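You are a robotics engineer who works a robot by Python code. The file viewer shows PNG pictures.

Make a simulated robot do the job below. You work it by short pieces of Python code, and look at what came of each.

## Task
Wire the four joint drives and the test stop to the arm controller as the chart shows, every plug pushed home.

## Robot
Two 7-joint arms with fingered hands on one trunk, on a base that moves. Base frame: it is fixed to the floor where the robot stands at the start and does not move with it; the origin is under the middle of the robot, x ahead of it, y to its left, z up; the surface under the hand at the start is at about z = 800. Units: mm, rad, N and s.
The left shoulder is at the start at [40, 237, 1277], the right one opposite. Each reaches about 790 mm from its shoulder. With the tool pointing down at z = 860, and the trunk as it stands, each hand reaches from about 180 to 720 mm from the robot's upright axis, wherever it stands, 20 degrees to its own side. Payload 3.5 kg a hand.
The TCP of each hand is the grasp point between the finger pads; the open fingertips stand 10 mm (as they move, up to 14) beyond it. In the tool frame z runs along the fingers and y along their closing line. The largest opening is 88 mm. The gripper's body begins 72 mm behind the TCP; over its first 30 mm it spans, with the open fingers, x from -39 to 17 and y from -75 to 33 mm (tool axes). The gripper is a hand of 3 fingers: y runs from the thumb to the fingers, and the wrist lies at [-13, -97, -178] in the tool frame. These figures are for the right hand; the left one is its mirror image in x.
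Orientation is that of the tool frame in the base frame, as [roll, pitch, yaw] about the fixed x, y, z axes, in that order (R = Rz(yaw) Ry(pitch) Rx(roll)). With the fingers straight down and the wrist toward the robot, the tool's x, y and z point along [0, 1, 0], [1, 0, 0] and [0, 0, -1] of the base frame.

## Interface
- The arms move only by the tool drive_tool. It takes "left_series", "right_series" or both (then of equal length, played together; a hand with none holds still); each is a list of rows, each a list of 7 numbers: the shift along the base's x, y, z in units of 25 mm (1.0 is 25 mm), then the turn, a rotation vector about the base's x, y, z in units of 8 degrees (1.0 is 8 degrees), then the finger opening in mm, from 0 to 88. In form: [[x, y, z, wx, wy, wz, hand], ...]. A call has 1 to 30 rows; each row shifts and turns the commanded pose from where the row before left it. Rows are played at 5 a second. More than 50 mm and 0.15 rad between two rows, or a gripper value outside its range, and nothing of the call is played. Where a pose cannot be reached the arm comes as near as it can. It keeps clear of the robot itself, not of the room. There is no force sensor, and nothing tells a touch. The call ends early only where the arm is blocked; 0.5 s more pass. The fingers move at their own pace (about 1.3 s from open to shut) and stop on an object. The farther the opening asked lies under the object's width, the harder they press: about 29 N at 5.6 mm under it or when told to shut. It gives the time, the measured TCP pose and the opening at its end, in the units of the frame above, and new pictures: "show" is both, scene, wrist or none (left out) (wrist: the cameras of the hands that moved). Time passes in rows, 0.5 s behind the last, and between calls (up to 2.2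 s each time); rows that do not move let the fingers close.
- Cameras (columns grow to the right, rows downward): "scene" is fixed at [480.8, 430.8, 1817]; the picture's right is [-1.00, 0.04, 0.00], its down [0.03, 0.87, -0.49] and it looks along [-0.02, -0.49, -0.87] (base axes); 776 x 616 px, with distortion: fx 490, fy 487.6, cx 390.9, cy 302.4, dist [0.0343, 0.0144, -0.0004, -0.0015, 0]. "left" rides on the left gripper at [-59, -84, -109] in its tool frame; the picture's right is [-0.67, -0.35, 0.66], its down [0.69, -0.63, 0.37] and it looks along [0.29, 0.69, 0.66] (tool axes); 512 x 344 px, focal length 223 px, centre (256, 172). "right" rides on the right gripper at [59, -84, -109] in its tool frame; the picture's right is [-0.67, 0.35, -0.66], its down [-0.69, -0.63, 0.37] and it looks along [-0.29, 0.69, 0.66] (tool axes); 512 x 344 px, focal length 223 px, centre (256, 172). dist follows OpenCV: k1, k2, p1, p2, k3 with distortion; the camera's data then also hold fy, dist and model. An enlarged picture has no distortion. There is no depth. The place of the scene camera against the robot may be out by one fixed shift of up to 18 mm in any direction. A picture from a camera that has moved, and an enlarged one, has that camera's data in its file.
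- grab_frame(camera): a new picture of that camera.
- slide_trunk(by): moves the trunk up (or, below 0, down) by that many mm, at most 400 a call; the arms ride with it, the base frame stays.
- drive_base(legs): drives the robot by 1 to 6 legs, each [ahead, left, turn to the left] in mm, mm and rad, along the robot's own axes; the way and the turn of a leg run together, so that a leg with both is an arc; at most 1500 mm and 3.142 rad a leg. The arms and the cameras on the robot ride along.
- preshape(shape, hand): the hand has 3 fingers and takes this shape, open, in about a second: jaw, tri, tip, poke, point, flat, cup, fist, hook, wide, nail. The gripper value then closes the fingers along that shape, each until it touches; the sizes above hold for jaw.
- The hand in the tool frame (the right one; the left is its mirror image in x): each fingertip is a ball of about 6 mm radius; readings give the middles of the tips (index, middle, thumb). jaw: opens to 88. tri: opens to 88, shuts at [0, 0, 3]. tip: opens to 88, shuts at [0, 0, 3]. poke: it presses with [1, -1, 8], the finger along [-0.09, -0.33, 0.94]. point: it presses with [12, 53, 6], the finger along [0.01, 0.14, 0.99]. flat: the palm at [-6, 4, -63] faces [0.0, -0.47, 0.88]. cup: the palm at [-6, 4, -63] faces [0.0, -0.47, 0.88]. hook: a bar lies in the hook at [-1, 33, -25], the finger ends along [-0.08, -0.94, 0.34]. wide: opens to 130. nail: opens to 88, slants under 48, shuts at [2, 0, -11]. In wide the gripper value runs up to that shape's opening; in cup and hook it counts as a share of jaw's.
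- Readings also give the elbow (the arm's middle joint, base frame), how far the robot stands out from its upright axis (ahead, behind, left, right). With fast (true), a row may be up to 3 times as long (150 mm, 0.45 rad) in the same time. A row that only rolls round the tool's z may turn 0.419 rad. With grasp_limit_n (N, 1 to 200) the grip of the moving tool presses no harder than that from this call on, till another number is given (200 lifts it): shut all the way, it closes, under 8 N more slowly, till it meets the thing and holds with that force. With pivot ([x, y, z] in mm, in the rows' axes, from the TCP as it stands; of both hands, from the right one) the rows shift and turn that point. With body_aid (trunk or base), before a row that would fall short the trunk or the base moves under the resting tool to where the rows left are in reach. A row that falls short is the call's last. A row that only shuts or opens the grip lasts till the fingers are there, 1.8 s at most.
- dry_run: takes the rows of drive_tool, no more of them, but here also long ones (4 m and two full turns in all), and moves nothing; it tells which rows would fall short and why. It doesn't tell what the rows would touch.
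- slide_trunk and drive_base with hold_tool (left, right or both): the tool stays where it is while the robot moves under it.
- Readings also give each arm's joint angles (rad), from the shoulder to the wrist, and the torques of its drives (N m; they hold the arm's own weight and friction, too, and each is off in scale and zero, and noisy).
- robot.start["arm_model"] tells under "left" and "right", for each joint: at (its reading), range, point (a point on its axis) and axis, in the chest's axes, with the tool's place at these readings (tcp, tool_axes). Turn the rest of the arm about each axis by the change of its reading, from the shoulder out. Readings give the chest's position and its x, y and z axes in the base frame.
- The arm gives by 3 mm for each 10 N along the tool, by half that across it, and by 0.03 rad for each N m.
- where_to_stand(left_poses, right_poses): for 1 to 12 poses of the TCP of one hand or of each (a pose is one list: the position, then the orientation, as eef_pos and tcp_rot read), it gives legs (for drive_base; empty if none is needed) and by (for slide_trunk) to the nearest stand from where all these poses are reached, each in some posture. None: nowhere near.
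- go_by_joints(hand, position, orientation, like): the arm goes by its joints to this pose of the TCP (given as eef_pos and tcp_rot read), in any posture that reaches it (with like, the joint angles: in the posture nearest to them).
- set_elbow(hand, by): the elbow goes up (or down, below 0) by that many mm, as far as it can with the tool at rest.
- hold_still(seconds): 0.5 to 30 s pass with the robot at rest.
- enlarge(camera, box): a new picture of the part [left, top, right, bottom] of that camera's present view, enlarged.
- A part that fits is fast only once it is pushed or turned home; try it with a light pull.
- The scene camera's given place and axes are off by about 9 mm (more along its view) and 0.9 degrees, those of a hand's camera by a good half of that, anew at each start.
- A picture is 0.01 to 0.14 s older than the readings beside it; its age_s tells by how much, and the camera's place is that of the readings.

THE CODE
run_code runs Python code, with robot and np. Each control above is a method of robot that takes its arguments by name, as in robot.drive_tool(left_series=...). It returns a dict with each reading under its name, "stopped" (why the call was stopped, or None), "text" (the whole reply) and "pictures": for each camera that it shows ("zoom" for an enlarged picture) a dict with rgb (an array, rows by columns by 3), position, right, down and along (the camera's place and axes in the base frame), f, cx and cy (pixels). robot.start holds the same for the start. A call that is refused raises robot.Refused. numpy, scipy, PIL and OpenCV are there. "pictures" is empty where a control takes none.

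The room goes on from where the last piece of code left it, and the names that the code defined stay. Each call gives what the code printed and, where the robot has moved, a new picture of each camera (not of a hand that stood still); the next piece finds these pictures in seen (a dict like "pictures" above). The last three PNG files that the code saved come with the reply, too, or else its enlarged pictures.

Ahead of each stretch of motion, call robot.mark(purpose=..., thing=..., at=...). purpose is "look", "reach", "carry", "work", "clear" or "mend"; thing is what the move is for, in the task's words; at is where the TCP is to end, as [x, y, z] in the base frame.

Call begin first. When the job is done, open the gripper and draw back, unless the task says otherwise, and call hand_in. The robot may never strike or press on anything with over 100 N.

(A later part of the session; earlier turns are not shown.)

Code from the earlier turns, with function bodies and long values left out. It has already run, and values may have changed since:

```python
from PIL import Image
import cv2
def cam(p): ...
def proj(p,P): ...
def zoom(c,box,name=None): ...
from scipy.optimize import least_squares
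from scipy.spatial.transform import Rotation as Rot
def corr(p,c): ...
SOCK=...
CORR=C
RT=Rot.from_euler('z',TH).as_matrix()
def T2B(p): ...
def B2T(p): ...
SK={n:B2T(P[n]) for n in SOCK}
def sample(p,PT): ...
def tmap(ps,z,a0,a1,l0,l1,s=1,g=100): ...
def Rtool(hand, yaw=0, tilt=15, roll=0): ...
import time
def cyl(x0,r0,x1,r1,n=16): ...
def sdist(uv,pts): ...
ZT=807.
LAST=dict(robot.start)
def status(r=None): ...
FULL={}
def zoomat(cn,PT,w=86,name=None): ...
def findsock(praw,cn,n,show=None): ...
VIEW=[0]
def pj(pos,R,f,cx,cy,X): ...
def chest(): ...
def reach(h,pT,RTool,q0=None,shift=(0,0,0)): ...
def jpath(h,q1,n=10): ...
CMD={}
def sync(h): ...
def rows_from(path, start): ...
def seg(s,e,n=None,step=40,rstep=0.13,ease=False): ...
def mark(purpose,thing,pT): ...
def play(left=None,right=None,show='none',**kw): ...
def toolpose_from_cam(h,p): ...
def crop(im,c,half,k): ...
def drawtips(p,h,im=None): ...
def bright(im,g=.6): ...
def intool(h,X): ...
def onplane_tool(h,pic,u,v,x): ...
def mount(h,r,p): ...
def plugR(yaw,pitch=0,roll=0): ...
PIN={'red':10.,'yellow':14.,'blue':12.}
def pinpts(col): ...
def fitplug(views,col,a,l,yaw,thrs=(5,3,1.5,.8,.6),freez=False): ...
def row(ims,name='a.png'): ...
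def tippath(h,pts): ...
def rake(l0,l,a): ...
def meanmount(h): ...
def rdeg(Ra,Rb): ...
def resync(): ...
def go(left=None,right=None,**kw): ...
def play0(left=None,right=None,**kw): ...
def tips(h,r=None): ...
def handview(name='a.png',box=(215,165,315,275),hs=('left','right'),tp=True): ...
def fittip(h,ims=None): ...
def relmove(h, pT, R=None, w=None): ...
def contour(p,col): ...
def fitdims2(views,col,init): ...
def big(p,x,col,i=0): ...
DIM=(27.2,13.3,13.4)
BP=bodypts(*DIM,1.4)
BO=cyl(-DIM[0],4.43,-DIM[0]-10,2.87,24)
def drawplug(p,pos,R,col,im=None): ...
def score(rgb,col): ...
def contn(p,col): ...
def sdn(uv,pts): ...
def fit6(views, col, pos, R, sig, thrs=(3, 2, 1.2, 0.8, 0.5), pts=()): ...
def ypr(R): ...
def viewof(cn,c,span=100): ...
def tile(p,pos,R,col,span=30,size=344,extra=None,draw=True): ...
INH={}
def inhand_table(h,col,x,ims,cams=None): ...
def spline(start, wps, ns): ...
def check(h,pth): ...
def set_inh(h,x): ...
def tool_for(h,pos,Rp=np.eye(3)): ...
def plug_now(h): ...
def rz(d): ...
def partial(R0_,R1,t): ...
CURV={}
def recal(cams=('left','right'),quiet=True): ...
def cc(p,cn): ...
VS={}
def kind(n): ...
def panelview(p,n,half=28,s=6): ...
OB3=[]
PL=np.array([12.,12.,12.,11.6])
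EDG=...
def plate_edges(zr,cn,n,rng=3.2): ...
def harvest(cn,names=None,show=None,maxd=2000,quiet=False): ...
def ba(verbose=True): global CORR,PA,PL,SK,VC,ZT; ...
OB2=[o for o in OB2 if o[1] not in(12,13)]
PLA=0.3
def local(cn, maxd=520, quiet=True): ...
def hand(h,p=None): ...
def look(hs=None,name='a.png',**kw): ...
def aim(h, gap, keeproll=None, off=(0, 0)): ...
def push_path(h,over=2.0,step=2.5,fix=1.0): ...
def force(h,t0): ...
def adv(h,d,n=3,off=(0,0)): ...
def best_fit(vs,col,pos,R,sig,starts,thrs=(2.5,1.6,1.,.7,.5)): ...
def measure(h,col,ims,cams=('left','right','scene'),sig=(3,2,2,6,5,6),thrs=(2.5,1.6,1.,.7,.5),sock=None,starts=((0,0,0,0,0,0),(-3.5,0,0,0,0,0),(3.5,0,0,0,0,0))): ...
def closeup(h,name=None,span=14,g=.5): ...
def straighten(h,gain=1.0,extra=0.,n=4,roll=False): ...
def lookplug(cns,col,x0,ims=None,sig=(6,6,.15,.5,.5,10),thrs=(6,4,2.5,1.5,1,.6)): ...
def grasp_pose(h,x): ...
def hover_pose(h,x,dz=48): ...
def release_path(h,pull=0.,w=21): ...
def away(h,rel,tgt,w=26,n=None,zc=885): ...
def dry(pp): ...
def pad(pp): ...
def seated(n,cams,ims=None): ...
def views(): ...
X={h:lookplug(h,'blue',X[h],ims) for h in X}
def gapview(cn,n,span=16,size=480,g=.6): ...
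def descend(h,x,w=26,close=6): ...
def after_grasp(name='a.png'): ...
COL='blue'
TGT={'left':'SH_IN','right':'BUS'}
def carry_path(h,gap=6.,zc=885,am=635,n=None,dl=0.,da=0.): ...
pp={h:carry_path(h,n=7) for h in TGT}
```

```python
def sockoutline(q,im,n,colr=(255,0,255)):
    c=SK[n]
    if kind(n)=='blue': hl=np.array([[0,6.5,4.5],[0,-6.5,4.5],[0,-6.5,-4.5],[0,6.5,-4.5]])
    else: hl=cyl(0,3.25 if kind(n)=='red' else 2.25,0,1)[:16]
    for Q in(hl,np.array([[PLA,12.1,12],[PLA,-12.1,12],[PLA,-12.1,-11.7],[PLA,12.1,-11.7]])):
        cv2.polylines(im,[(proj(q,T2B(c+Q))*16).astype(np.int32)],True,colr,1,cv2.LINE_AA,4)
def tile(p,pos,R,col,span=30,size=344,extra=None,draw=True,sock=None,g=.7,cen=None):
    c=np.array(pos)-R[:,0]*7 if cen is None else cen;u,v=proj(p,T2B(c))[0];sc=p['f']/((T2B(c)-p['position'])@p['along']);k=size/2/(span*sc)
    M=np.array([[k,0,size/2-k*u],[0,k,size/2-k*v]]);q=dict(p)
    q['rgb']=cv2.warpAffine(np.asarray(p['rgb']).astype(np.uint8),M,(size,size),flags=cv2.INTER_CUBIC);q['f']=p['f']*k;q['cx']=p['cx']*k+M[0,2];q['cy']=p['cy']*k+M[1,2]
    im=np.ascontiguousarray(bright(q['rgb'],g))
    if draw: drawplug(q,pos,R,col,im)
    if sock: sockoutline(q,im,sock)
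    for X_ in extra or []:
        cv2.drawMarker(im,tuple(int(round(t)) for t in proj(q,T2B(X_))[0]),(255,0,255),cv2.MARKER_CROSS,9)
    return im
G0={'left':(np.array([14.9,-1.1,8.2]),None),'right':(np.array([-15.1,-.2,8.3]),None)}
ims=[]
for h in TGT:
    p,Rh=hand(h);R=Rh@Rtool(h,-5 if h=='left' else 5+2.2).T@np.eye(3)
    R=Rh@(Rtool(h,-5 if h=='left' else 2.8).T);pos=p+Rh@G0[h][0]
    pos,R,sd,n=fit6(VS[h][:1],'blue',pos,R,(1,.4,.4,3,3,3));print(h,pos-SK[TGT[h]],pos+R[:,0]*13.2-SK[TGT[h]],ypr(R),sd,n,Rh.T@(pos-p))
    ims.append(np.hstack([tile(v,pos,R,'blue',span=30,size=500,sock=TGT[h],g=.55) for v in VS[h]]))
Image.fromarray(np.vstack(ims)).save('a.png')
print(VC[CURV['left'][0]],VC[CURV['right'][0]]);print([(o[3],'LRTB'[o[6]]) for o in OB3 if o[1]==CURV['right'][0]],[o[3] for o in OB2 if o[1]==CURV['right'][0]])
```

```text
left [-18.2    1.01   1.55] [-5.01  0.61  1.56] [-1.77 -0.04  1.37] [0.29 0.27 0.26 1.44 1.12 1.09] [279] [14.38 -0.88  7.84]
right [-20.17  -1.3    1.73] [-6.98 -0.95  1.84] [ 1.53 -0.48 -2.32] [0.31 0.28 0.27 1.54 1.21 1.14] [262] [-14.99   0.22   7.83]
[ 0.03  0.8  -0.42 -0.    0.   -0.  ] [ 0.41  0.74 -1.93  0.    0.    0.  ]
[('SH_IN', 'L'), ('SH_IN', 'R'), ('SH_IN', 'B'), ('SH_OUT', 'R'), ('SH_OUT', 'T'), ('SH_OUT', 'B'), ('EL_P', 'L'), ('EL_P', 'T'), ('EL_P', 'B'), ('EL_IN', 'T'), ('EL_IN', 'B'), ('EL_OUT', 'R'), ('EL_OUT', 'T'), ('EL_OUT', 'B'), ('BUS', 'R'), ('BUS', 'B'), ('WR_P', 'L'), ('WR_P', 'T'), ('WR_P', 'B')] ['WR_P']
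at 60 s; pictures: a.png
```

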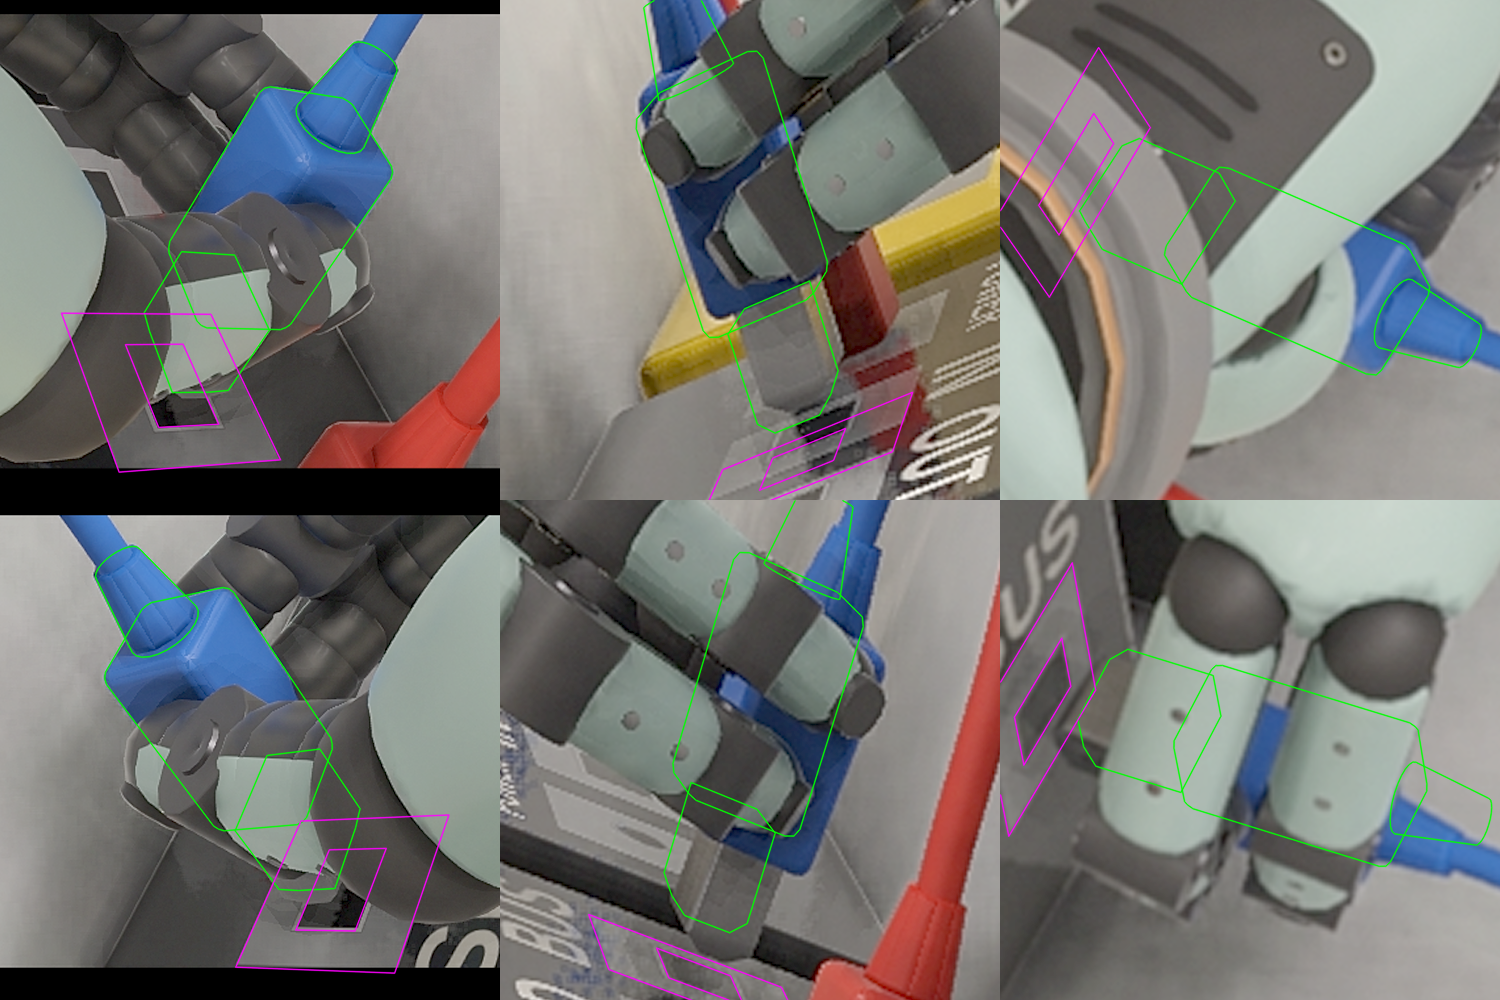

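```python
import inspect
_pe=plate_edges
def plate_edges(zr,cn,n,rng=3.2):
    p=cc(zr,cn);c=SK[n];out=[];s=8
    o=B2T(p['position']);dist=np.linalg.norm(c-o);vd=(c-o)/dist;gz=max(abs(vd[0]),.12)
    for e,(nv,tv) in enumerate(EDG):
        r_=float(np.clip((1.6+dist*.005)/gz,3.2,10)) if e<2 else float(np.clip((1.6+dist*.004)*np.hypot(1,vd[2]/gz),3.2,5))
        ts=np.arange(-10.5,10.6,.25);s=8 if (e>1 or gz>.35) else 4;ds=np.arange(-r_-12/s,r_+12/s,1/s)
        PT=c+[PLA,0,0]+ts[:,None,None]*tv+(PL[e]+ds)[None,:,None]*nv
        im,ok=sample(p,PT);im=im.astype(np.float32);found=[]
        for k in range(7):
            a=im[k*12:k*12+12].mean(0)
            if not ok[k*12:k*12+12].all(): continue
            kk=2 if n=='S_OUT' else 1;ch=cv2.GaussianBlur(a[:,kk][None].copy(),(0,0),1.2)[0]
            g=-np.gradient(ch);j=12+g[12:-12].argmax();ins=a[max(0,j-12):j-5].mean(0);outs=a[j+6:j+13].mean(0)
            neutral=lambda v:(v[1]-v[0])<4 and (v[0]-v[1])<.3*v[0] and v[2]<1.25*v[0]
            if ins[kk]-outs[kk]<9 or ins[kk]<1.1*outs[kk] or not neutral(ins) or ins[1]<50 or ins[1]>175: continue
            if n!='S_OUT' and ((outs[1]-outs[0])>5 or outs[0]>2.2*outs[1]): continue
            w=np.clip(g[j-5:j+6],0,None)**2;found.append((ts[k*12:k*12+12].mean(),(ds[j-5:j+6]*w).sum()/w.sum()))
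        if len(found)<2: continue
        f=np.array(found);best=max((np.abs(f[:,1]-d)<.2+.08/gz*(e<2) for d in f[:,1]),key=lambda m:m.sum())
        if best.sum()<2 or (best.sum()==2 and (abs(np.diff(f[best,0])[0])>3.1 or dist>250)): continue
        t,d=f[best].mean(0);X_=c+[PLA,0,0]+t*tv+(PL[e]+d)*nv;uv=proj(p,T2B(X_))[0];tt=proj(p,T2B(X_+tv))[0]-uv;nn=np.array([-tt[1],tt[0]])/np.linalg.norm(tt)
        out.append((n,e,t,uv,nn,int(best.sum()),d))
    return out
SP,SR=1.0,0.003;K6=np.array([1,1,1,.01,.01,.01]);PRI=np.array([SP]*3+[SR]*3)
SOB={}
def packobs(o2,o3):
    al=o2+o3
    if not al: return None
    return dict(cam=al[0][2],f=np.array([o[2]['f'] for o in al]),c=np.array([[o[2]['cx'],o[2]['cy']] for o in al]),uv=np.array([o[4:6] for o in al],float),n2=len(o2),
      X=T2B(np.array([SK[o[3]] for o in o2]+[SK[o[3]]+[PLA,0,0]+EDG[o[6]][0]*PL[o[6]]+EDG[o[6]][1]*o[7] for o in o3])),NN=np.array([o[8] for o in o3]).reshape(-1,2),sg=np.array([.6]*len(o2)+[1. if o[9]>3 else 1.6 for o in o3]),names=[o[3] for o in o2]*1)
def sockres(cn,v,fs=2.):
    o=SOB[cn]
    if o is None: return np.zeros(0)
    p=corr(o['cam'],CORR[cn]+v);D=o['X']-p['position'];dep=D@p['along'];q=np.stack([D@p['right'],D@p['down']],1)/dep[:,None]*o['f'][:,None]+o['c']
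    d=(q-o['uv'])/np.hypot(o['sg'],.08*o['f']/dep)[:,None];r=np.r_[d[:o['n2']].ravel(),(d[o['n2']:]*o['NN']).sum(1)]
    return np.sign(r)*fs*np.sqrt(np.log1p((r/fs)**2))
def local(cn,maxd=520):
    CURV.pop(cn,None);p=cc(FULL[cn],cn);H,W=p['rgb'].shape[:2];zs={};VIEW[0]+=1;v=VIEW[0];x=np.zeros(6)
    for n in SOCK:
        X_=T2B(SK[n]);u,w=proj(p,X_)[0];dep=(X_-p['position'])@p['along']
        if dep>30 and 0<u<W and 0<w<H and np.linalg.norm(X_-p['position'])<maxd: zs[n]=zoomat(cn,SK[n],w=max(86,p['f']*40/dep*1.6))
    for it in range(2):
        o2,o3=[],[]
        for n,z in zs.items():
            f=findsock(z,cn,n)
            if f is not None: o2.append((cn,v,cam(z),n,f[1][0],f[1][1]))
            o3+=[(cn,v,cam(z),n,uv[0],uv[1],e,t,nn,k) for _,e,t,uv,nn,k,d in plate_edges(z,cn,n)]
        SOB[cn]=packobs(o2,o3)
        for fs in(12,5,2): x=least_squares(lambda x:np.r_[sockres(cn,x*K6,fs),x*K6/PRI],x).x
        VC[v]=x*K6;CURV[cn]=(v,np.array(FULL[cn]['position']))
    r=sockres(cn,x*K6)
    return len(o2),len(o3),int((abs(r)>2.5).sum()),VC[v][:3].round(1).tolist(),np.degrees(VC[v][3:]).round(2).tolist()
def contn2(p,col,own):
    c,n=contn(p,col)
    if own or len(c)==0: return c,n
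    im=cv2.GaussianBlur(np.asarray(p['rgb']).astype(np.float32),(0,0),1);H,W=im.shape[:2];q=np.round(c+n*4).astype(int);o=im[np.clip(q[:,1],0,H-1),np.clip(q[:,0],0,W-1)]
    ok=(o.max(1)>72)&((o[:,1]-o[:,0])<6);return c[ok],n[ok]
def joint(hs,sig=(.8,.4,.5,3,3,3),thrs=(3.5,2.5,1.6,1.,.7,.5),base=None,cams=('left','right','scene'),raw=None):
    base=base or {h:INH[h] for h in hs};sig=np.array(sig,float)
    if raw is None:
        raw={}
        for h in hs:
            p,Rh=hand(h);c=p+Rh@(base[h][0]-base[h][1][:,0]*9)
            for cn in [h]+[x for x in cams if x!=h]:
                pc=cc(FULL[cn],cn);dep=(T2B(c)-pc['position'])@pc['along'];u,v=proj(pc,T2B(c))[0];H,W=pc['rgb'].shape[:2]
                if dep>20 and 0<u<W and 0<v<H:
                    z=zoomat(cn,c,w=max(86,pc['f']*80/dep));raw[h,cn]=(z,)+contn2(z,COL,cn==h)
    camd={k:cam(v[0]) for k,v in raw.items()};fc={c:cam(FULL[c]) for c in('left','right')};mm={h:meanmount(h) for h in hs}
    def un(x):
        V={'left':x[:6]*K6,'right':x[6:12]*K6,'scene':np.r_[x[12:15],0,0,0]};Pp={}
        for i,h in enumerate(hs):
            q=corr(fc[h],V[h]);Rh=RT.T@np.stack([q['right'],q['down'],q['along']],1)@mm[h][1].T;p=B2T(q['position'])-Rh@mm[h][0];d=x[15+6*i:21+6*i]
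            t=base[h][0]+base[h][1]@(d[:3]+np.cross(np.radians(d[3:]),[16,0,0]));R=base[h][1]@Rot.from_rotvec(np.radians(d[3:])).as_matrix()
            Pp[h]=(p+Rh@t,Rh@R,t,R)
        return V,Pp
    x=np.r_[VC[CURV['left'][0]]/K6,VC[CURV['right'][0]]/K6,np.zeros(3+6*len(hs))];CORD=cyl(-DIM[0]-9.3,2.7,-DIM[0]-30,4)
    for thr in thrs:
        V,Pp=un(x);sel={}
        for (h,cn),(z,c,n) in raw.items():
            if len(c)==0: continue
            p=corr(camd[h,cn],CORR[cn]+V[cn]);pos,R=Pp[h][:2];pr=lambda Q:proj(p,T2B(Q@R.T+pos));sc=p['f']/((T2B(pos)-p['position'])@p['along'])
            d1,n1=sdn(pr(BP),c);d2,n2=sdn(pr(BO),c);dc=sdist(pr(CORD),c)/sc;dp=sdist(pr(pinpts(COL)),c)/sc
            b=d1<d2;d=np.where(b,d1,d2)/sc;nn=np.where(b[:,None],n1,n2);ok=(abs(d)<thr)&((nn*n).sum(1)>.87)&(b|(dc>0))&(dp>.3)
            sel[h,cn]=(c[ok&b],c[ok&~b],sc)
        def res(x):
            V,Pp=un(x);r=[np.zeros(0)]
            for (h,cn),(c1,c2,sc) in sel.items():
                p=corr(camd[h,cn],CORR[cn]+V[cn]);pos,R=Pp[h][:2];k=1/sc/max(.12,.5/sc)/np.sqrt(sc*2.5)
                if len(c1): r.append(sdist(proj(p,T2B(BP@R.T+pos)),c1)*k)
                if len(c2): r.append(sdist(proj(p,T2B(BO@R.T+pos)),c2)*k)
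            r=np.concatenate(r);f=max(.35,thr*.7);r=np.sign(r)*f*np.sqrt(np.log1p((r/f)**2))
            return np.concatenate([r,sockres('left',V['left']),sockres('right',V['right']),V['left']/PRI,V['right']/PRI,x[12:15]/.35,(x[15:].reshape(-1,6)/sig).ravel()])
        s=least_squares(res,x,max_nfev=12,xtol=1e-4,ftol=1e-4);x=s.x
    V,Pp=un(x);Cv=np.linalg.inv(s.jac.T@s.jac);sd={}
    for h in hs:
        tip=lambda x:(lambda q:q[0]+q[1][:,0]*PIN[COL])(un(x)[1][h]);J=np.array([(tip(x+e*1e-3)-tip(x))/1e-3 for e in np.eye(len(x))]).T;sd[h]=np.sqrt(np.diag(J@Cv@J.T))
    return dict(V=V,P=Pp,sd=sd,n={k:len(v[0])+len(v[1]) for k,v in sel.items()},raw=raw)
def commit(J,hs,name='a.png',size=344):
    for c in('left','right'): VC[CURV[c][0]]=J['V'][c]
    ims=[]
    for h in hs:
        pos,R,t,Rt=J['P'][h];INH[h]=(t,Rt);s=SK[TGT[h]]
        print(h,TGT[h],'front',(pos-s).round(1),'tip',(pos+R[:,0]*PIN[COL]-s).round(1),'ypr',ypr(R).round(1),'sd',J['sd'][h],[v for k,v in J['n'].items() if k[0]==h],'in tool',t.round(1),'view',J['V'][h][:3].round(1),np.degrees(J['V'][h][3:]))
        tl=[tile(corr(z[0],CORR[k[1]]+J['V'][k[1]]),pos,R,COL,sock=TGT[h],size=size,g=.6) for k,z in J['raw'].items() if k[0]==h];ims.append(np.hstack(tl+[np.zeros_like(tl[0])]*(3-len(tl))))
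    Image.fromarray(np.vstack(ims)).save(name)
def look(hs=None,name='a.png',**kw):
    hs=list(hs or TGT);views();t0=time.time();J=joint(hs,**kw);commit(J,hs,name);return J
INH['left']=(G0['left'][0],Rtool('left',-5).T);INH['right']=(G0['right'][0],Rtool('right',2.8).T)
t0=time.time();J=look();print(time.time()-t0)
```

```text
views [(3, 23, 1, [-0.0, 0.5, -0.7], [-0.12, 0.02, -0.04]), (5, 26, 2, [0.5, 0.8, -0.4], [-0.26, 0.06, 0.09])]
left SH_IN front [-17.8   0.5   1.1] tip [-4.6  0.2  1.2] ypr [-1.4 -0.4  1.8] sd [0.14 0.25 0.19] [281, 112, 62] in tool [14.7 -0.5  8.3] view [-0.   0.8 -0.3] [-0.07  0.02 -0.04]
right BUS front [-17.2  -0.1  -0.2] tip [-4.1 -0.3  0.6] ypr [-0.9 -3.3 -2.3] sd [0.14 0.32 0.25] [264, 85, 38] in tool [-15.7   0.3   7.9] view [0.3 1.8 1. ] [-0.06  0.14  0.07]
28.934346914291382
at 60 s; pictures: a.png
```

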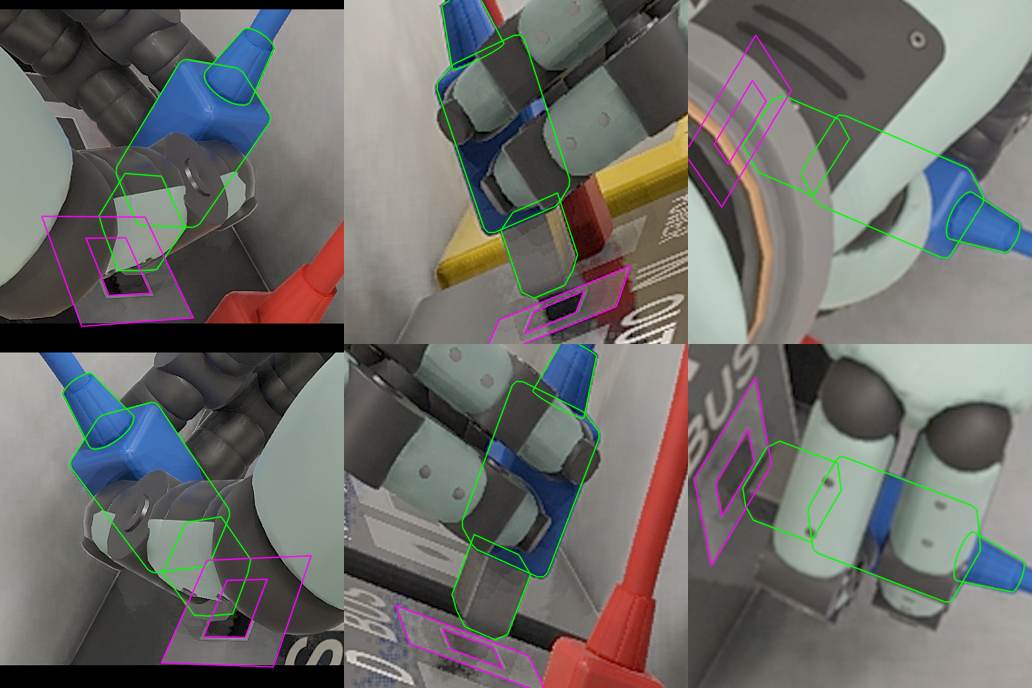

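```python
ims=[];seated('SH_P',('left',),ims);seated('B',('left','scene'),ims)
row([gapview('left','SH_P',size=344),gapview('left','B',size=344)]+ims,'b.png')
def enter_path(h,depth=7.):
    e=aim(h,1.8);f=(e[0]+[1.8+depth,0,0],e[1],e[2])
    return seg(CMD[h],e,n=2)+[e]+seg(e,f,step=2.3)
tq0={h:np.array(LAST[h+'_joint torques']) for h in TGT}
mark('work','blue plugs into SHOULDER IN and CONTROLLER BUS',SK['SH_IN']-[16,0,0])
pp={h:enter_path(h) for h in TGT}
r=go(pp['left'],pp['right']);J=look(sig=(2,1,1,3,3,4))
def forces():
    for h in TGT: print(h,'F',force(h,tq0[h])[0].round(1),LAST[h+'_fingertips'])
forces()
```

```text
SH_P front-sock [-0.94  0.52  0.65] ypr [ 0.2 -1.9  4.2] sd 0.28 [461]
B front-sock [-0.73 -0.04  0.04] ypr [ 4.2 -0.7 -9.1] sd 0.08 [300, 166]
left at [693.02 315.19 840.26] err [-0.3   0.78  1.64] rot [ 0.08 -0.05  0.03] w 9.7 elb [390. 509. 990.]
right at [690.78 -84.48 841.46] err [-2.82 -3.4   0.86] rot [ 0.13 -0.12 -0.11] w 9.4 elb [ 413. -311. 1036.]
views [(3, 25, 2, [0.4, 1.1, -0.5], [-0.08, 0.02, -0.04]), (5, 25, 2, [0.3, 1.3, -0.5], [-0.08, 0.03, 0.01])]
left SH_IN front [-9.5 -0.3  0.1] tip [ 3.7 -0.2  0.6] ypr [ 0.4 -2.2  0. ] sd [0.13 0.27 0.21] [286, 99, 59] in tool [14.4 -0.6  7.6] view [ 0.3  1.3 -0.2] [-0.04  0.02 -0.02]
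right BUS front [-8.8  0.3  0.6] tip [4.4 0.2 0.5] ypr [-0.5  0.5  0.5] sd [0.13 0.46 0.4 ] [268, 72, 56] in tool [-15.4   0.4   8.2] view [ 0.2  1.7 -0.2] [-0.02  0.04  0.01]
left F [ 3.9 -0.6 -1.3] [[-6.6, 10.6, 3.1], [7.8, 9.8, 3.4], [-0.7, -10.5, 1.7]]
right F [ 3.1  0.2 -0.1] [[4.6, 10.3, 2.8], [-9.8, 9.7, 3.0], [0.5, -9.9, 1.7]]
at 62 s; pictures: scene, right, left, b.png, a.png
```

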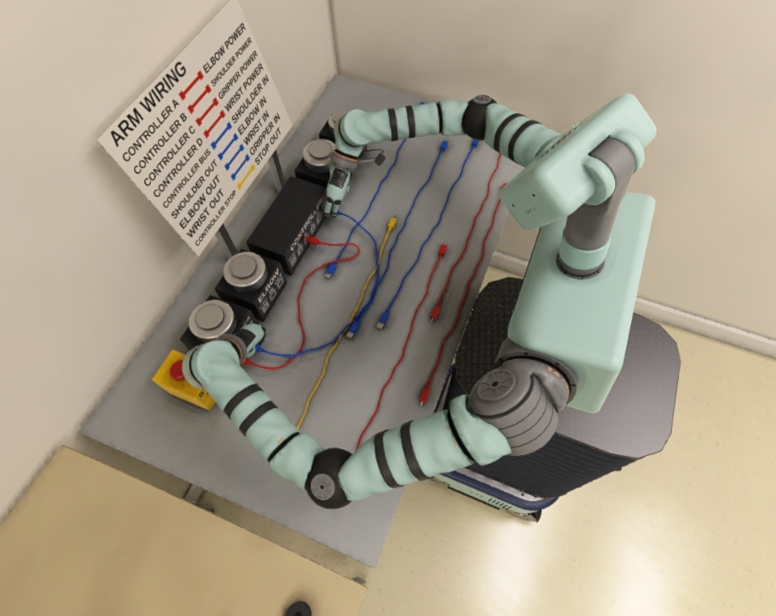

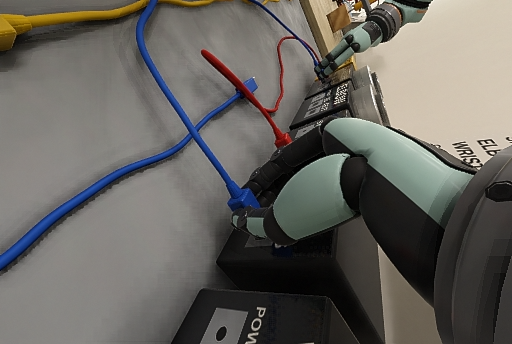

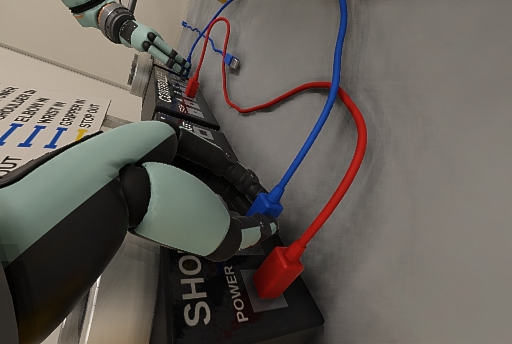

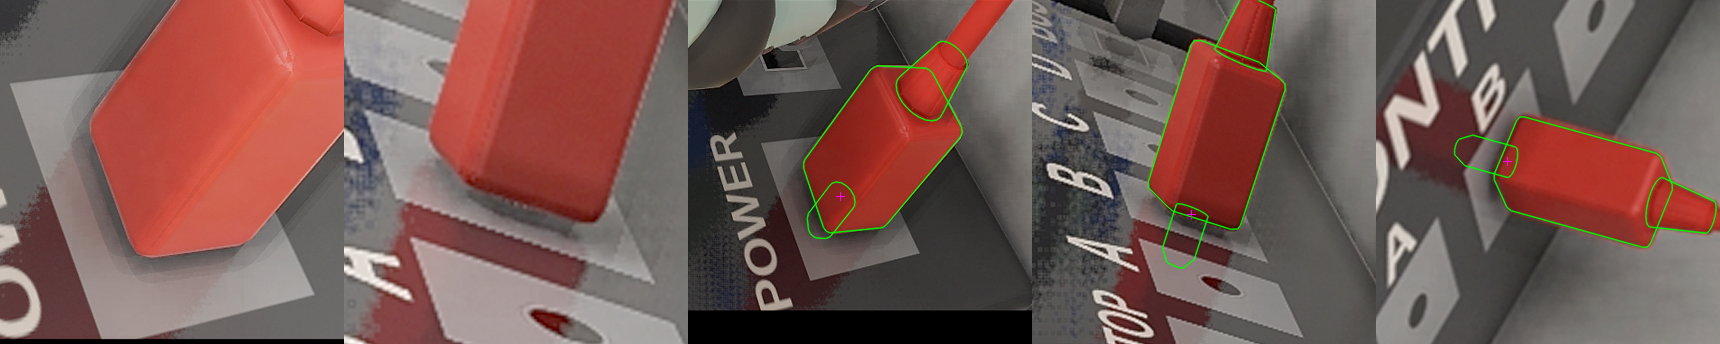

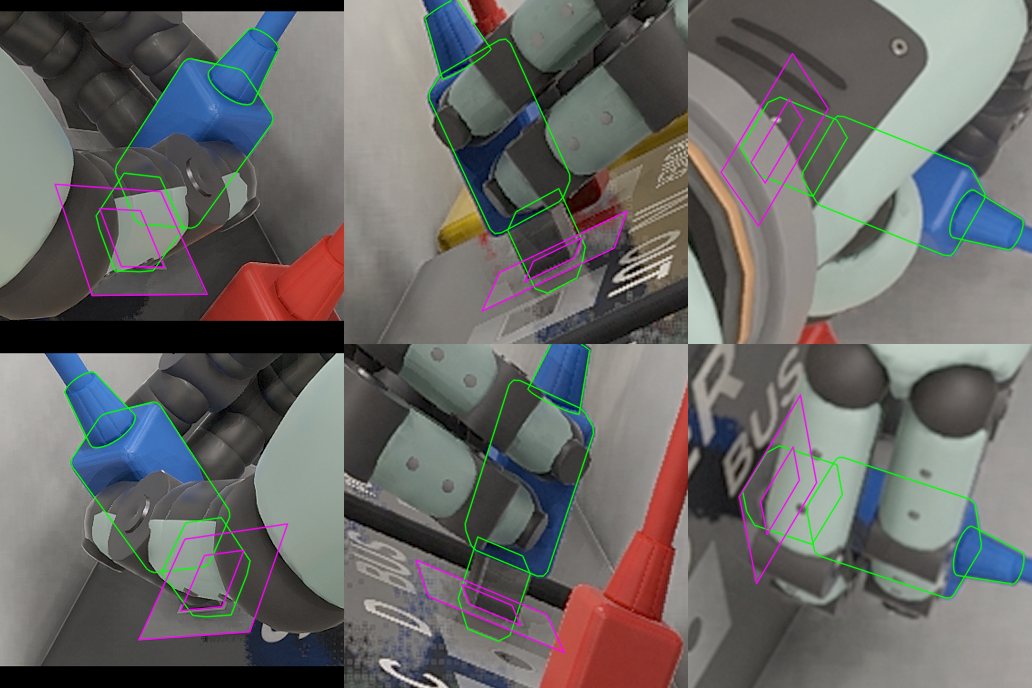

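```python
def home_path(h,over=6.,lat=1.5):
    pos,R=plug_now(h);d=SK[TGT[h]][0]-pos[0];sg=1 if h=='left' else -1;s=CMD[h]
    m=(s[0]+[d*.5,0,0],s[1],s[2]);e=(s[0]+[d+over,sg*lat,0],s[1],s[2])
    return seg(s,m,step=2.6)+seg(m,e,step=2.6)
pp={h:home_path(h) for h in TGT}
r=go(pp['left'],pp['right']);J=look(sig=(3,1.5,1,3,3,5));forces()
```

```text
left at [703.88 316.7  841.86] err [-4.9   0.79  3.23] rot [ 0.02  0.12 -0.34] w 10.2 elb [401. 494. 998.]
right at [704.25 -85.68 842.28] err [-4.17 -3.1   1.68] rot [ 0.18 -0.16 -0.01] w 9.6 elb [ 418. -296. 1033.]
views [(4, 24, 0, [0.4, 1.1, -0.0], [-0.14, 0.09, -0.03]), (6, 30, 4, [0.1, 0.1, 0.2], [-0.07, -0.04, 0.03])]
left SH_IN front [-0.3  0.1  0.6] tip [12.9  0.1  0.6] ypr [-0.1  0.1 -1.4] sd [0.14 0.31 0.23] [294, 96, 40] in tool [12.4  0.3  7.6] view [0.5 1.5 0.4] [-0.05  0.06 -0.04]
right BUS front [-0.3  0.2  0.5] tip [12.9  0.4  0.1] ypr [0.7 1.7 1. ] sd [0.11 0.28 0.21] [292, 99, 72] in tool [-11.4   0.6   8. ] view [0.  0.4 0.4] [-0.02 -0.01  0.01]
left F [14.6  1.9  1.6] [[-4.9, 10.8, 2.4], [10.4, 11.6, 2.6], [-3.8, -9.5, 2.5]]
right F [12.8 -0.5  0.7] [[2.7, 10.7, 3.0], [-7.9, 10.1, 3.6], [2.0, -8.8, 2.0]]
at 64 s; pictures: scene, right, left, a.png
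```

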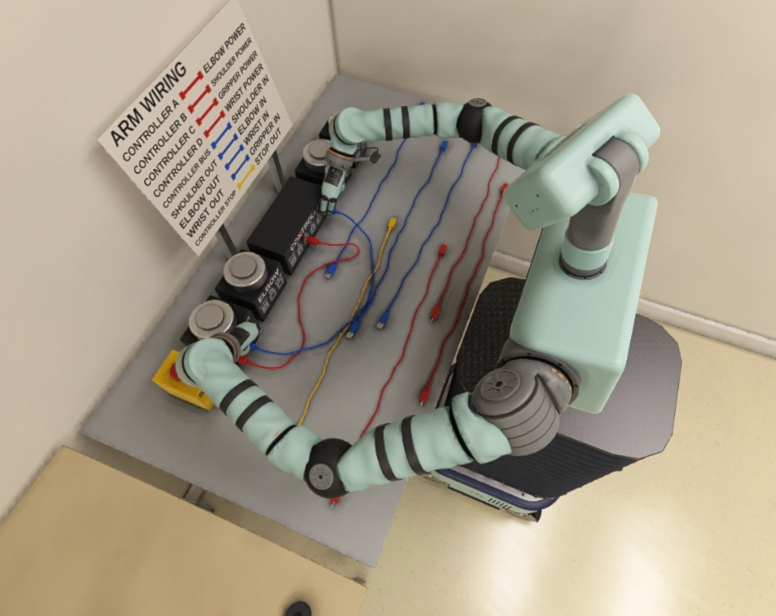

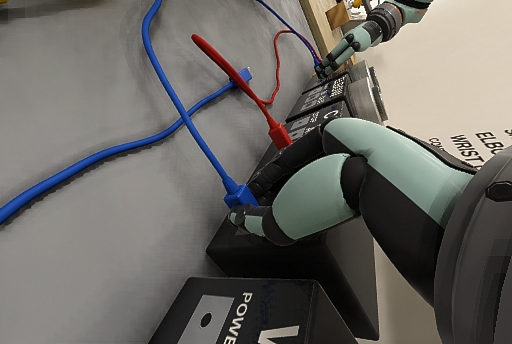

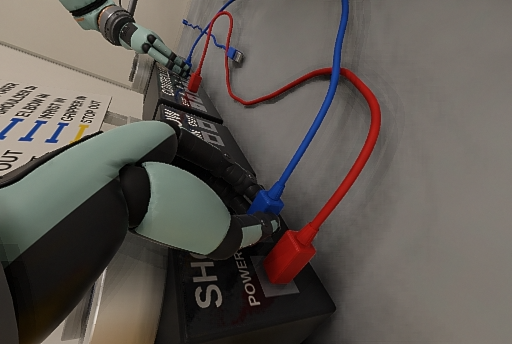

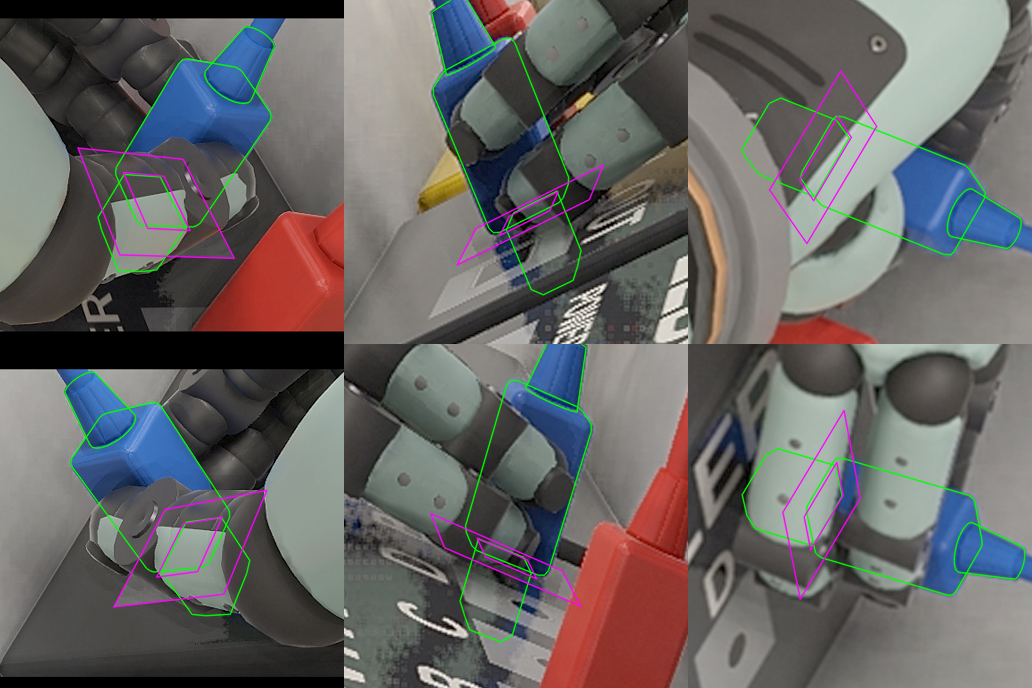

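```python
mark('work','light pull on the blue plugs',hand('left')[0]-[4,0,0])
r=go(adv('left',-9,3,(-1,0)),adv('right',-7.5,3,(1,0)));J=look(sig=(3,1.5,1,3,3,5));forces()
ps=[cc(zoom('scene',b),'scene') for b in ([150,80,560,520],[170,270,430,476],[260,150,500,340],[330,80,560,262])]
Image.fromarray(tmap(ps,ZT+5,280,760,-600,600,s=1.2)).save('b.png')
```

```text
left at [703.   317.64 839.75] err [3.22 2.73 1.12] rot [0.07 0.03 0.2 ] w 9.4 elb [397. 501. 994.]
right at [700.13 -85.   838.56] err [-0.8  -3.42 -2.05] rot [ 0.1  -0.16 -0.28] w 9.7 elb [ 416. -307. 1037.]
views [(5, 22, 0, [-0.3, 0.9, -0.8], [-0.11, 0.05, 0.03]), (6, 28, 3, [1.8, 1.0, -1.0], [-0.07, 0.07, -0.05])]
left SH_IN front [-1.1  0.6  0.4] tip [12.1 -0.4  0.6] ypr [-4.4 -0.8 -0.3] sd [0.17 0.31 0.22] [281, 90, 32] in tool [15.2 -0.3  7.5] view [-0.1  1.4 -0.5] [-0.01 -0.02  0.04]
right BUS front [-0.3 -0.1  0.1] tip [12.9  0.2  0.3] ypr [ 1.1 -1.   0.6] sd [0.11 0.3  0.23] [282, 80, 71] in tool [-14.6   0.4   7.3] view [ 1.6  1.5 -0.7] [ 0.03  0.1  -0.04]
left F [-1.3 -1.5 -1.6] [[-8.6, 10.0, 3.1], [8.5, 10.1, 3.3], [0.1, -9.8, 2.6]]
right F [-0.3  1.3 -2.3] [[2.4, 10.5, 3.2], [-7.4, 11.0, 2.6], [-0.3, -10.8, 1.9]]
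at 65 s; pictures: scene, right, left, a.png, b.png
```

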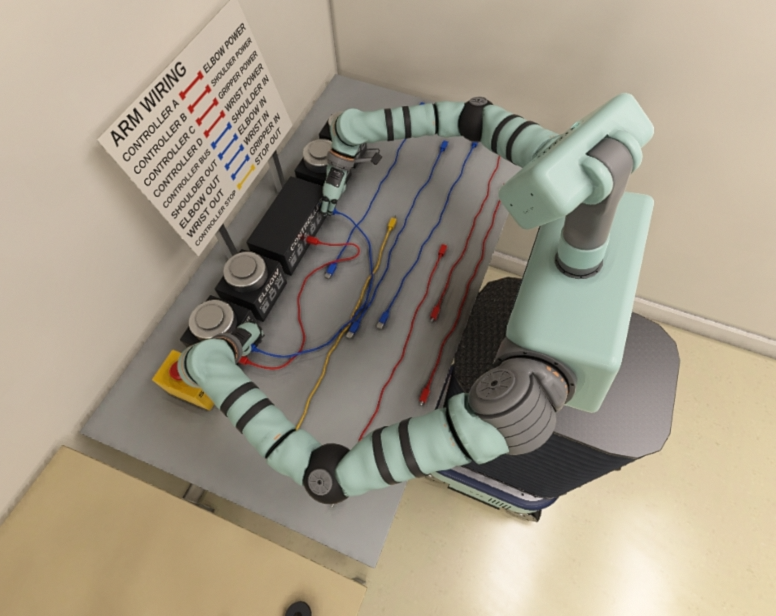

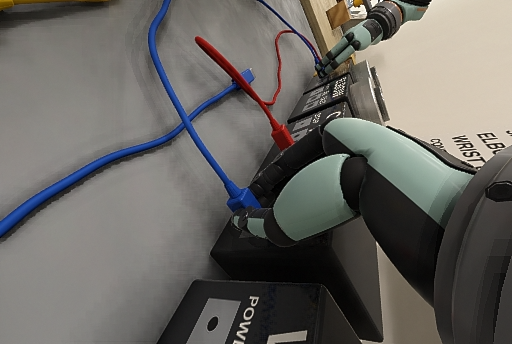

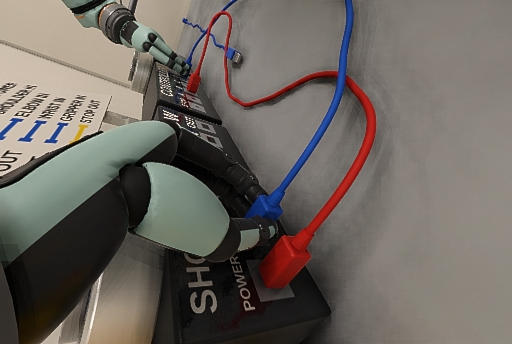

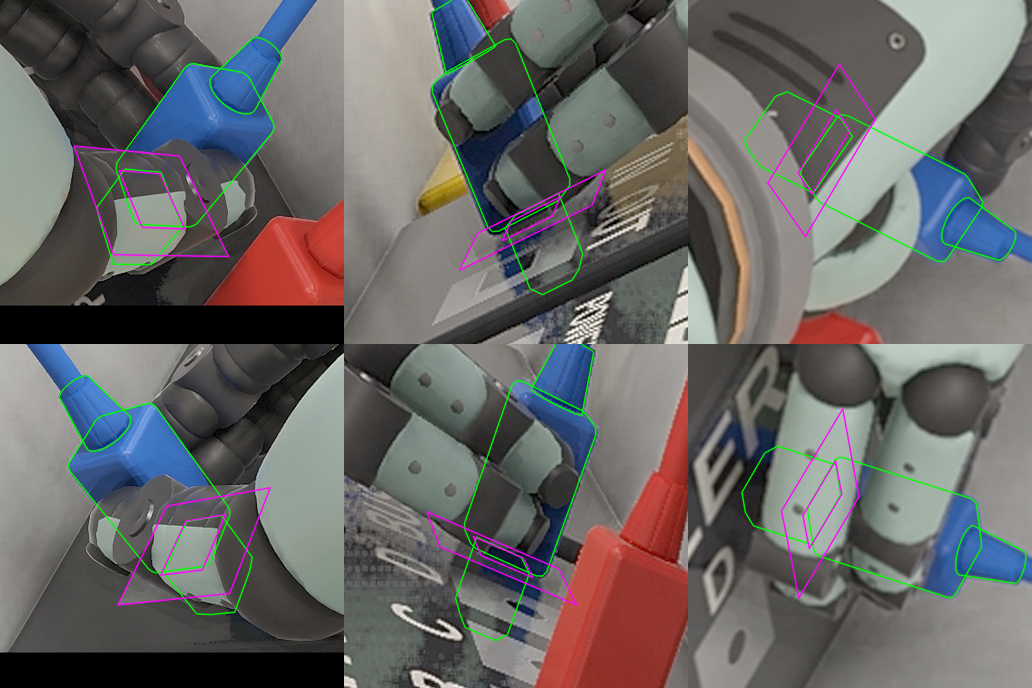

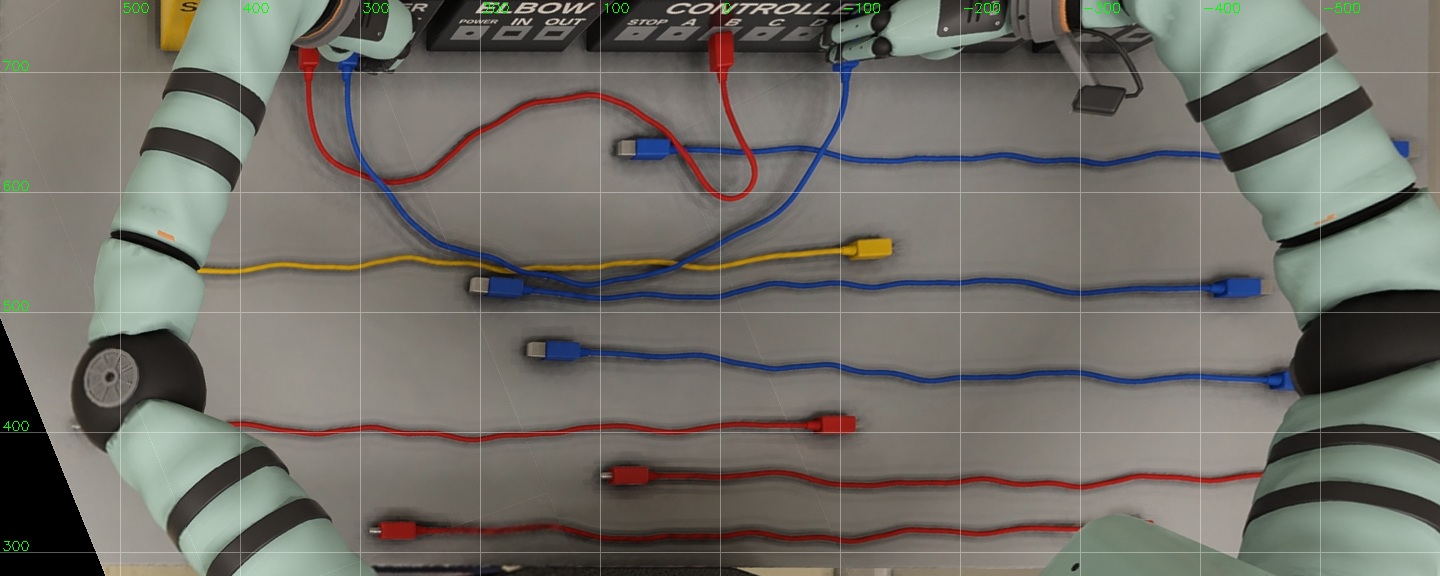

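```python
mark('work','blue plug in SHOULDER IN, pressed flush',SK['SH_IN']-[14,0,0])
r=go(adv('left',6.5,3,(-0.5,0)));J=look(sig=(3,1.5,1,3,3,5));forces()
ims=[];XB1={'left':lookplug('scene','blue',[635,73,90],ims),'right':np.array([636,-567,-90])}
XY={'left':lookplug('scene','yellow',[533,500,92],ims),'right':lookplug('scene','yellow',[552,-138,-88],ims)};row(ims,'b.png')
```

```text
left at [702.77 315.41 840.01] err [-3.51  0.99  1.39] rot [0.14 0.21 0.05] w 10.4 elb [396. 496. 994.]
views [(4, 23, 0, [-0.6, 1.3, 0.0], [-0.11, -0.01, 0.01]), (5, 25, 3, [0.7, 1.1, 0.3], [-0.15, -0.0, -0.03])]
left SH_IN front [-0.5 -0.4  0.4] tip [12.7 -0.3  0.5] ypr [ 0.4 -0.8 -0.3] sd [0.16 0.3  0.23] [301, 83, 40] in tool [12.7 -0.7  7. ] view [-0.5  1.6  0.3] [-0.05 -0.04  0.04]
right BUS front [-0.8 -0.1  0.1] tip [12.3  1.1  0.3] ypr [ 5.1 -0.8 -1.2] sd [0.16 0.4  0.34] [276, 54, 40] in tool [-16.6   0.7   7.8] view [0.7 1.6 0.7] [-0.06  0.01 -0.02]
left F [10.9 -2.8 -1.3] [[-6.2, 9.9, 3.5], [9.1, 10.0, 3.0], [-2.8, -10.0, 2.3]]
right F [1.7 2.2 0.2] [[5.2, 10.3, 3.2], [-9.8, 11.0, 2.7], [-2.8, -11.2, 2.1]]
scene blue [635.31  73.35  89.28] z 6.7 n [146]
scene yellow [533. 500.  92.] z 6.7 n [0]
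scene yellow [ 553.01 -137.19  -87.18] z 6.7 n [171]
at 66 s; pictures: scene, a.png, b.png
```

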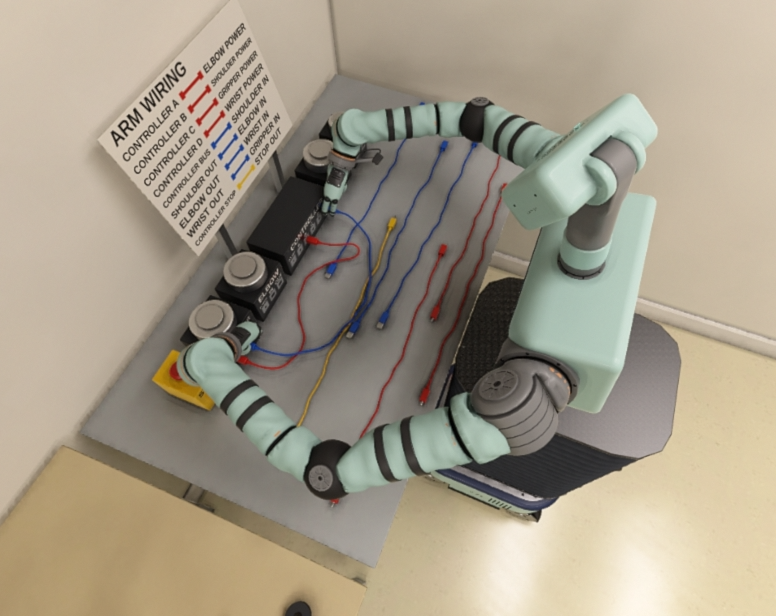

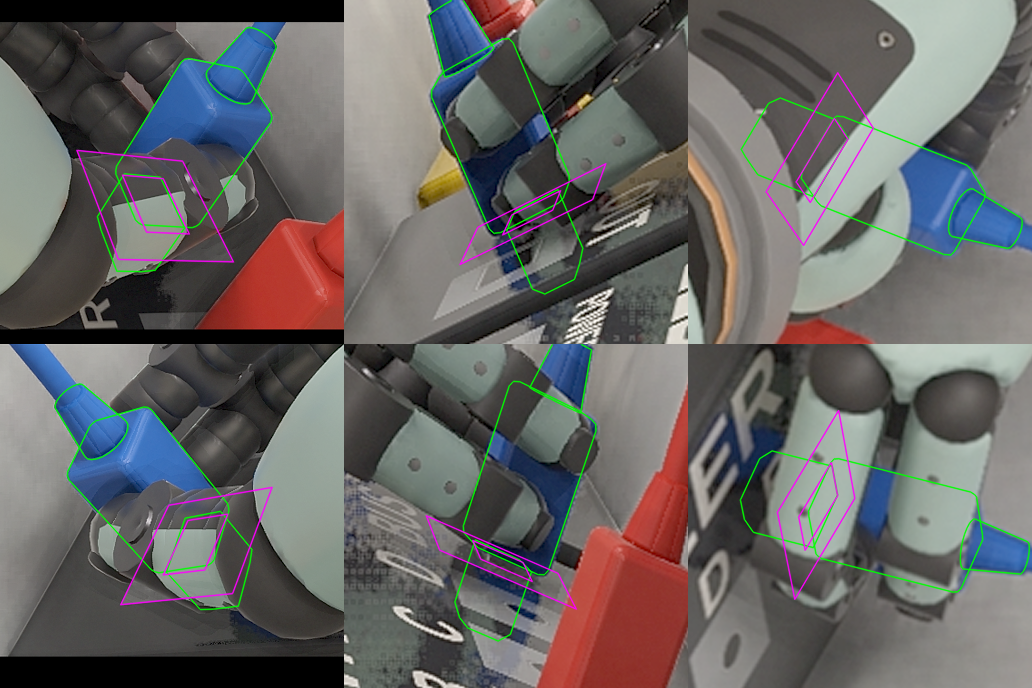

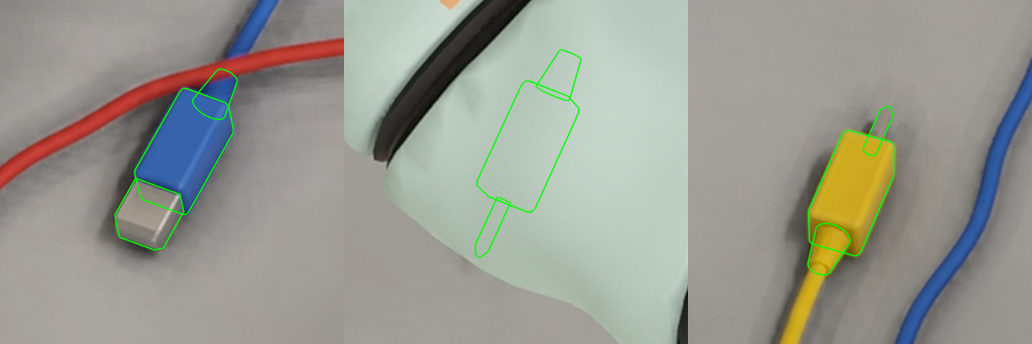

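```python
def release_path(h,d=(0,0),w=21):
    s=CMD[h];p=s[0]+[d[0],d[1],0]
    return [((s[0]+p)/2,s[1],s[2]),(p,s[1],s[2]),(p,s[1],s[2]),(p,s[1],w),(p+[-4,0,6],s[1],w),(p+[-8,0,19],s[1],w)]
def leave(dd,tg,what,nxt,n=20,zc=885):
    pp={h:away(h,release_path(h,dd[h]),tg[h],n=n,zc=zc) for h in tg}
    if dry(pp):
        mark('clear',what,pp['left'][5][0]);r=play0(pp['left'][:6],pp['right'][:6])
        if not r['stopped']:
            mark('reach',nxt,pp['left'][-1][0]);r=go(pp['left'][6:],pp['right'][6:]);return True
X=XB1
if leave({'left':(-2,0),'right':(4.5,0)},{h:hover_pose(h,X[h]) for h in X},'blue plugs in SHOULDER IN and CONTROLLER BUS','plugs of the blue lead for ELBOW OUT and WRIST IN',n=21):
    views();ims=[];seated('SH_IN',('scene',),ims);seated('BUS',('scene',),ims)
    X={h:lookplug((h,'scene'),'blue',X[h],ims) for h in X};Image.fromarray(np.vstack([np.hstack(ims[:3]),np.hstack(ims[3:6])])).save('a.png')
```

```text
{'left': [19.1, 0.093, 27.0], 'right': [34.3, 0.094, 27.0]} ['every row is in reach']
left at [639.36  55.47 858.93] err [ 2.52 -0.36  0.08] rot [0.09 0.2  0.09] w 24.9 elb [444. 302. 983.]
right at [ 636.68 -550.8   859.2 ] err [-1.14 -4.46 -1.34] rot [0.15 0.13 0.1 ] w 27.0 elb [ 276. -424. 1112.]
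views [(5, 26, 0, [-0.9, 1.5, -0.9], [-0.06, -0.0, -0.05]), (0, 0, 0, [0.0, 0.0, 0.0], [0.0, 0.0, 0.0])]
SH_IN front-sock [-0.5  -0.2   0.07] ypr [-0.1  0.4  3.4] sd 0.29 [186]
BUS front-sock [-0.72 -0.22  0.15] ypr [1.4 1.3 0. ] sd 0.25 [172]
('left', 'scene') blue [635.02  72.17  90.03] z 6.6 n [274, 128]
('right', 'scene') blue [ 633.46 -564.31  -90.06] z 6.8 n [317, 104]
at 74 s; pictures: scene, right, left, a.png
```

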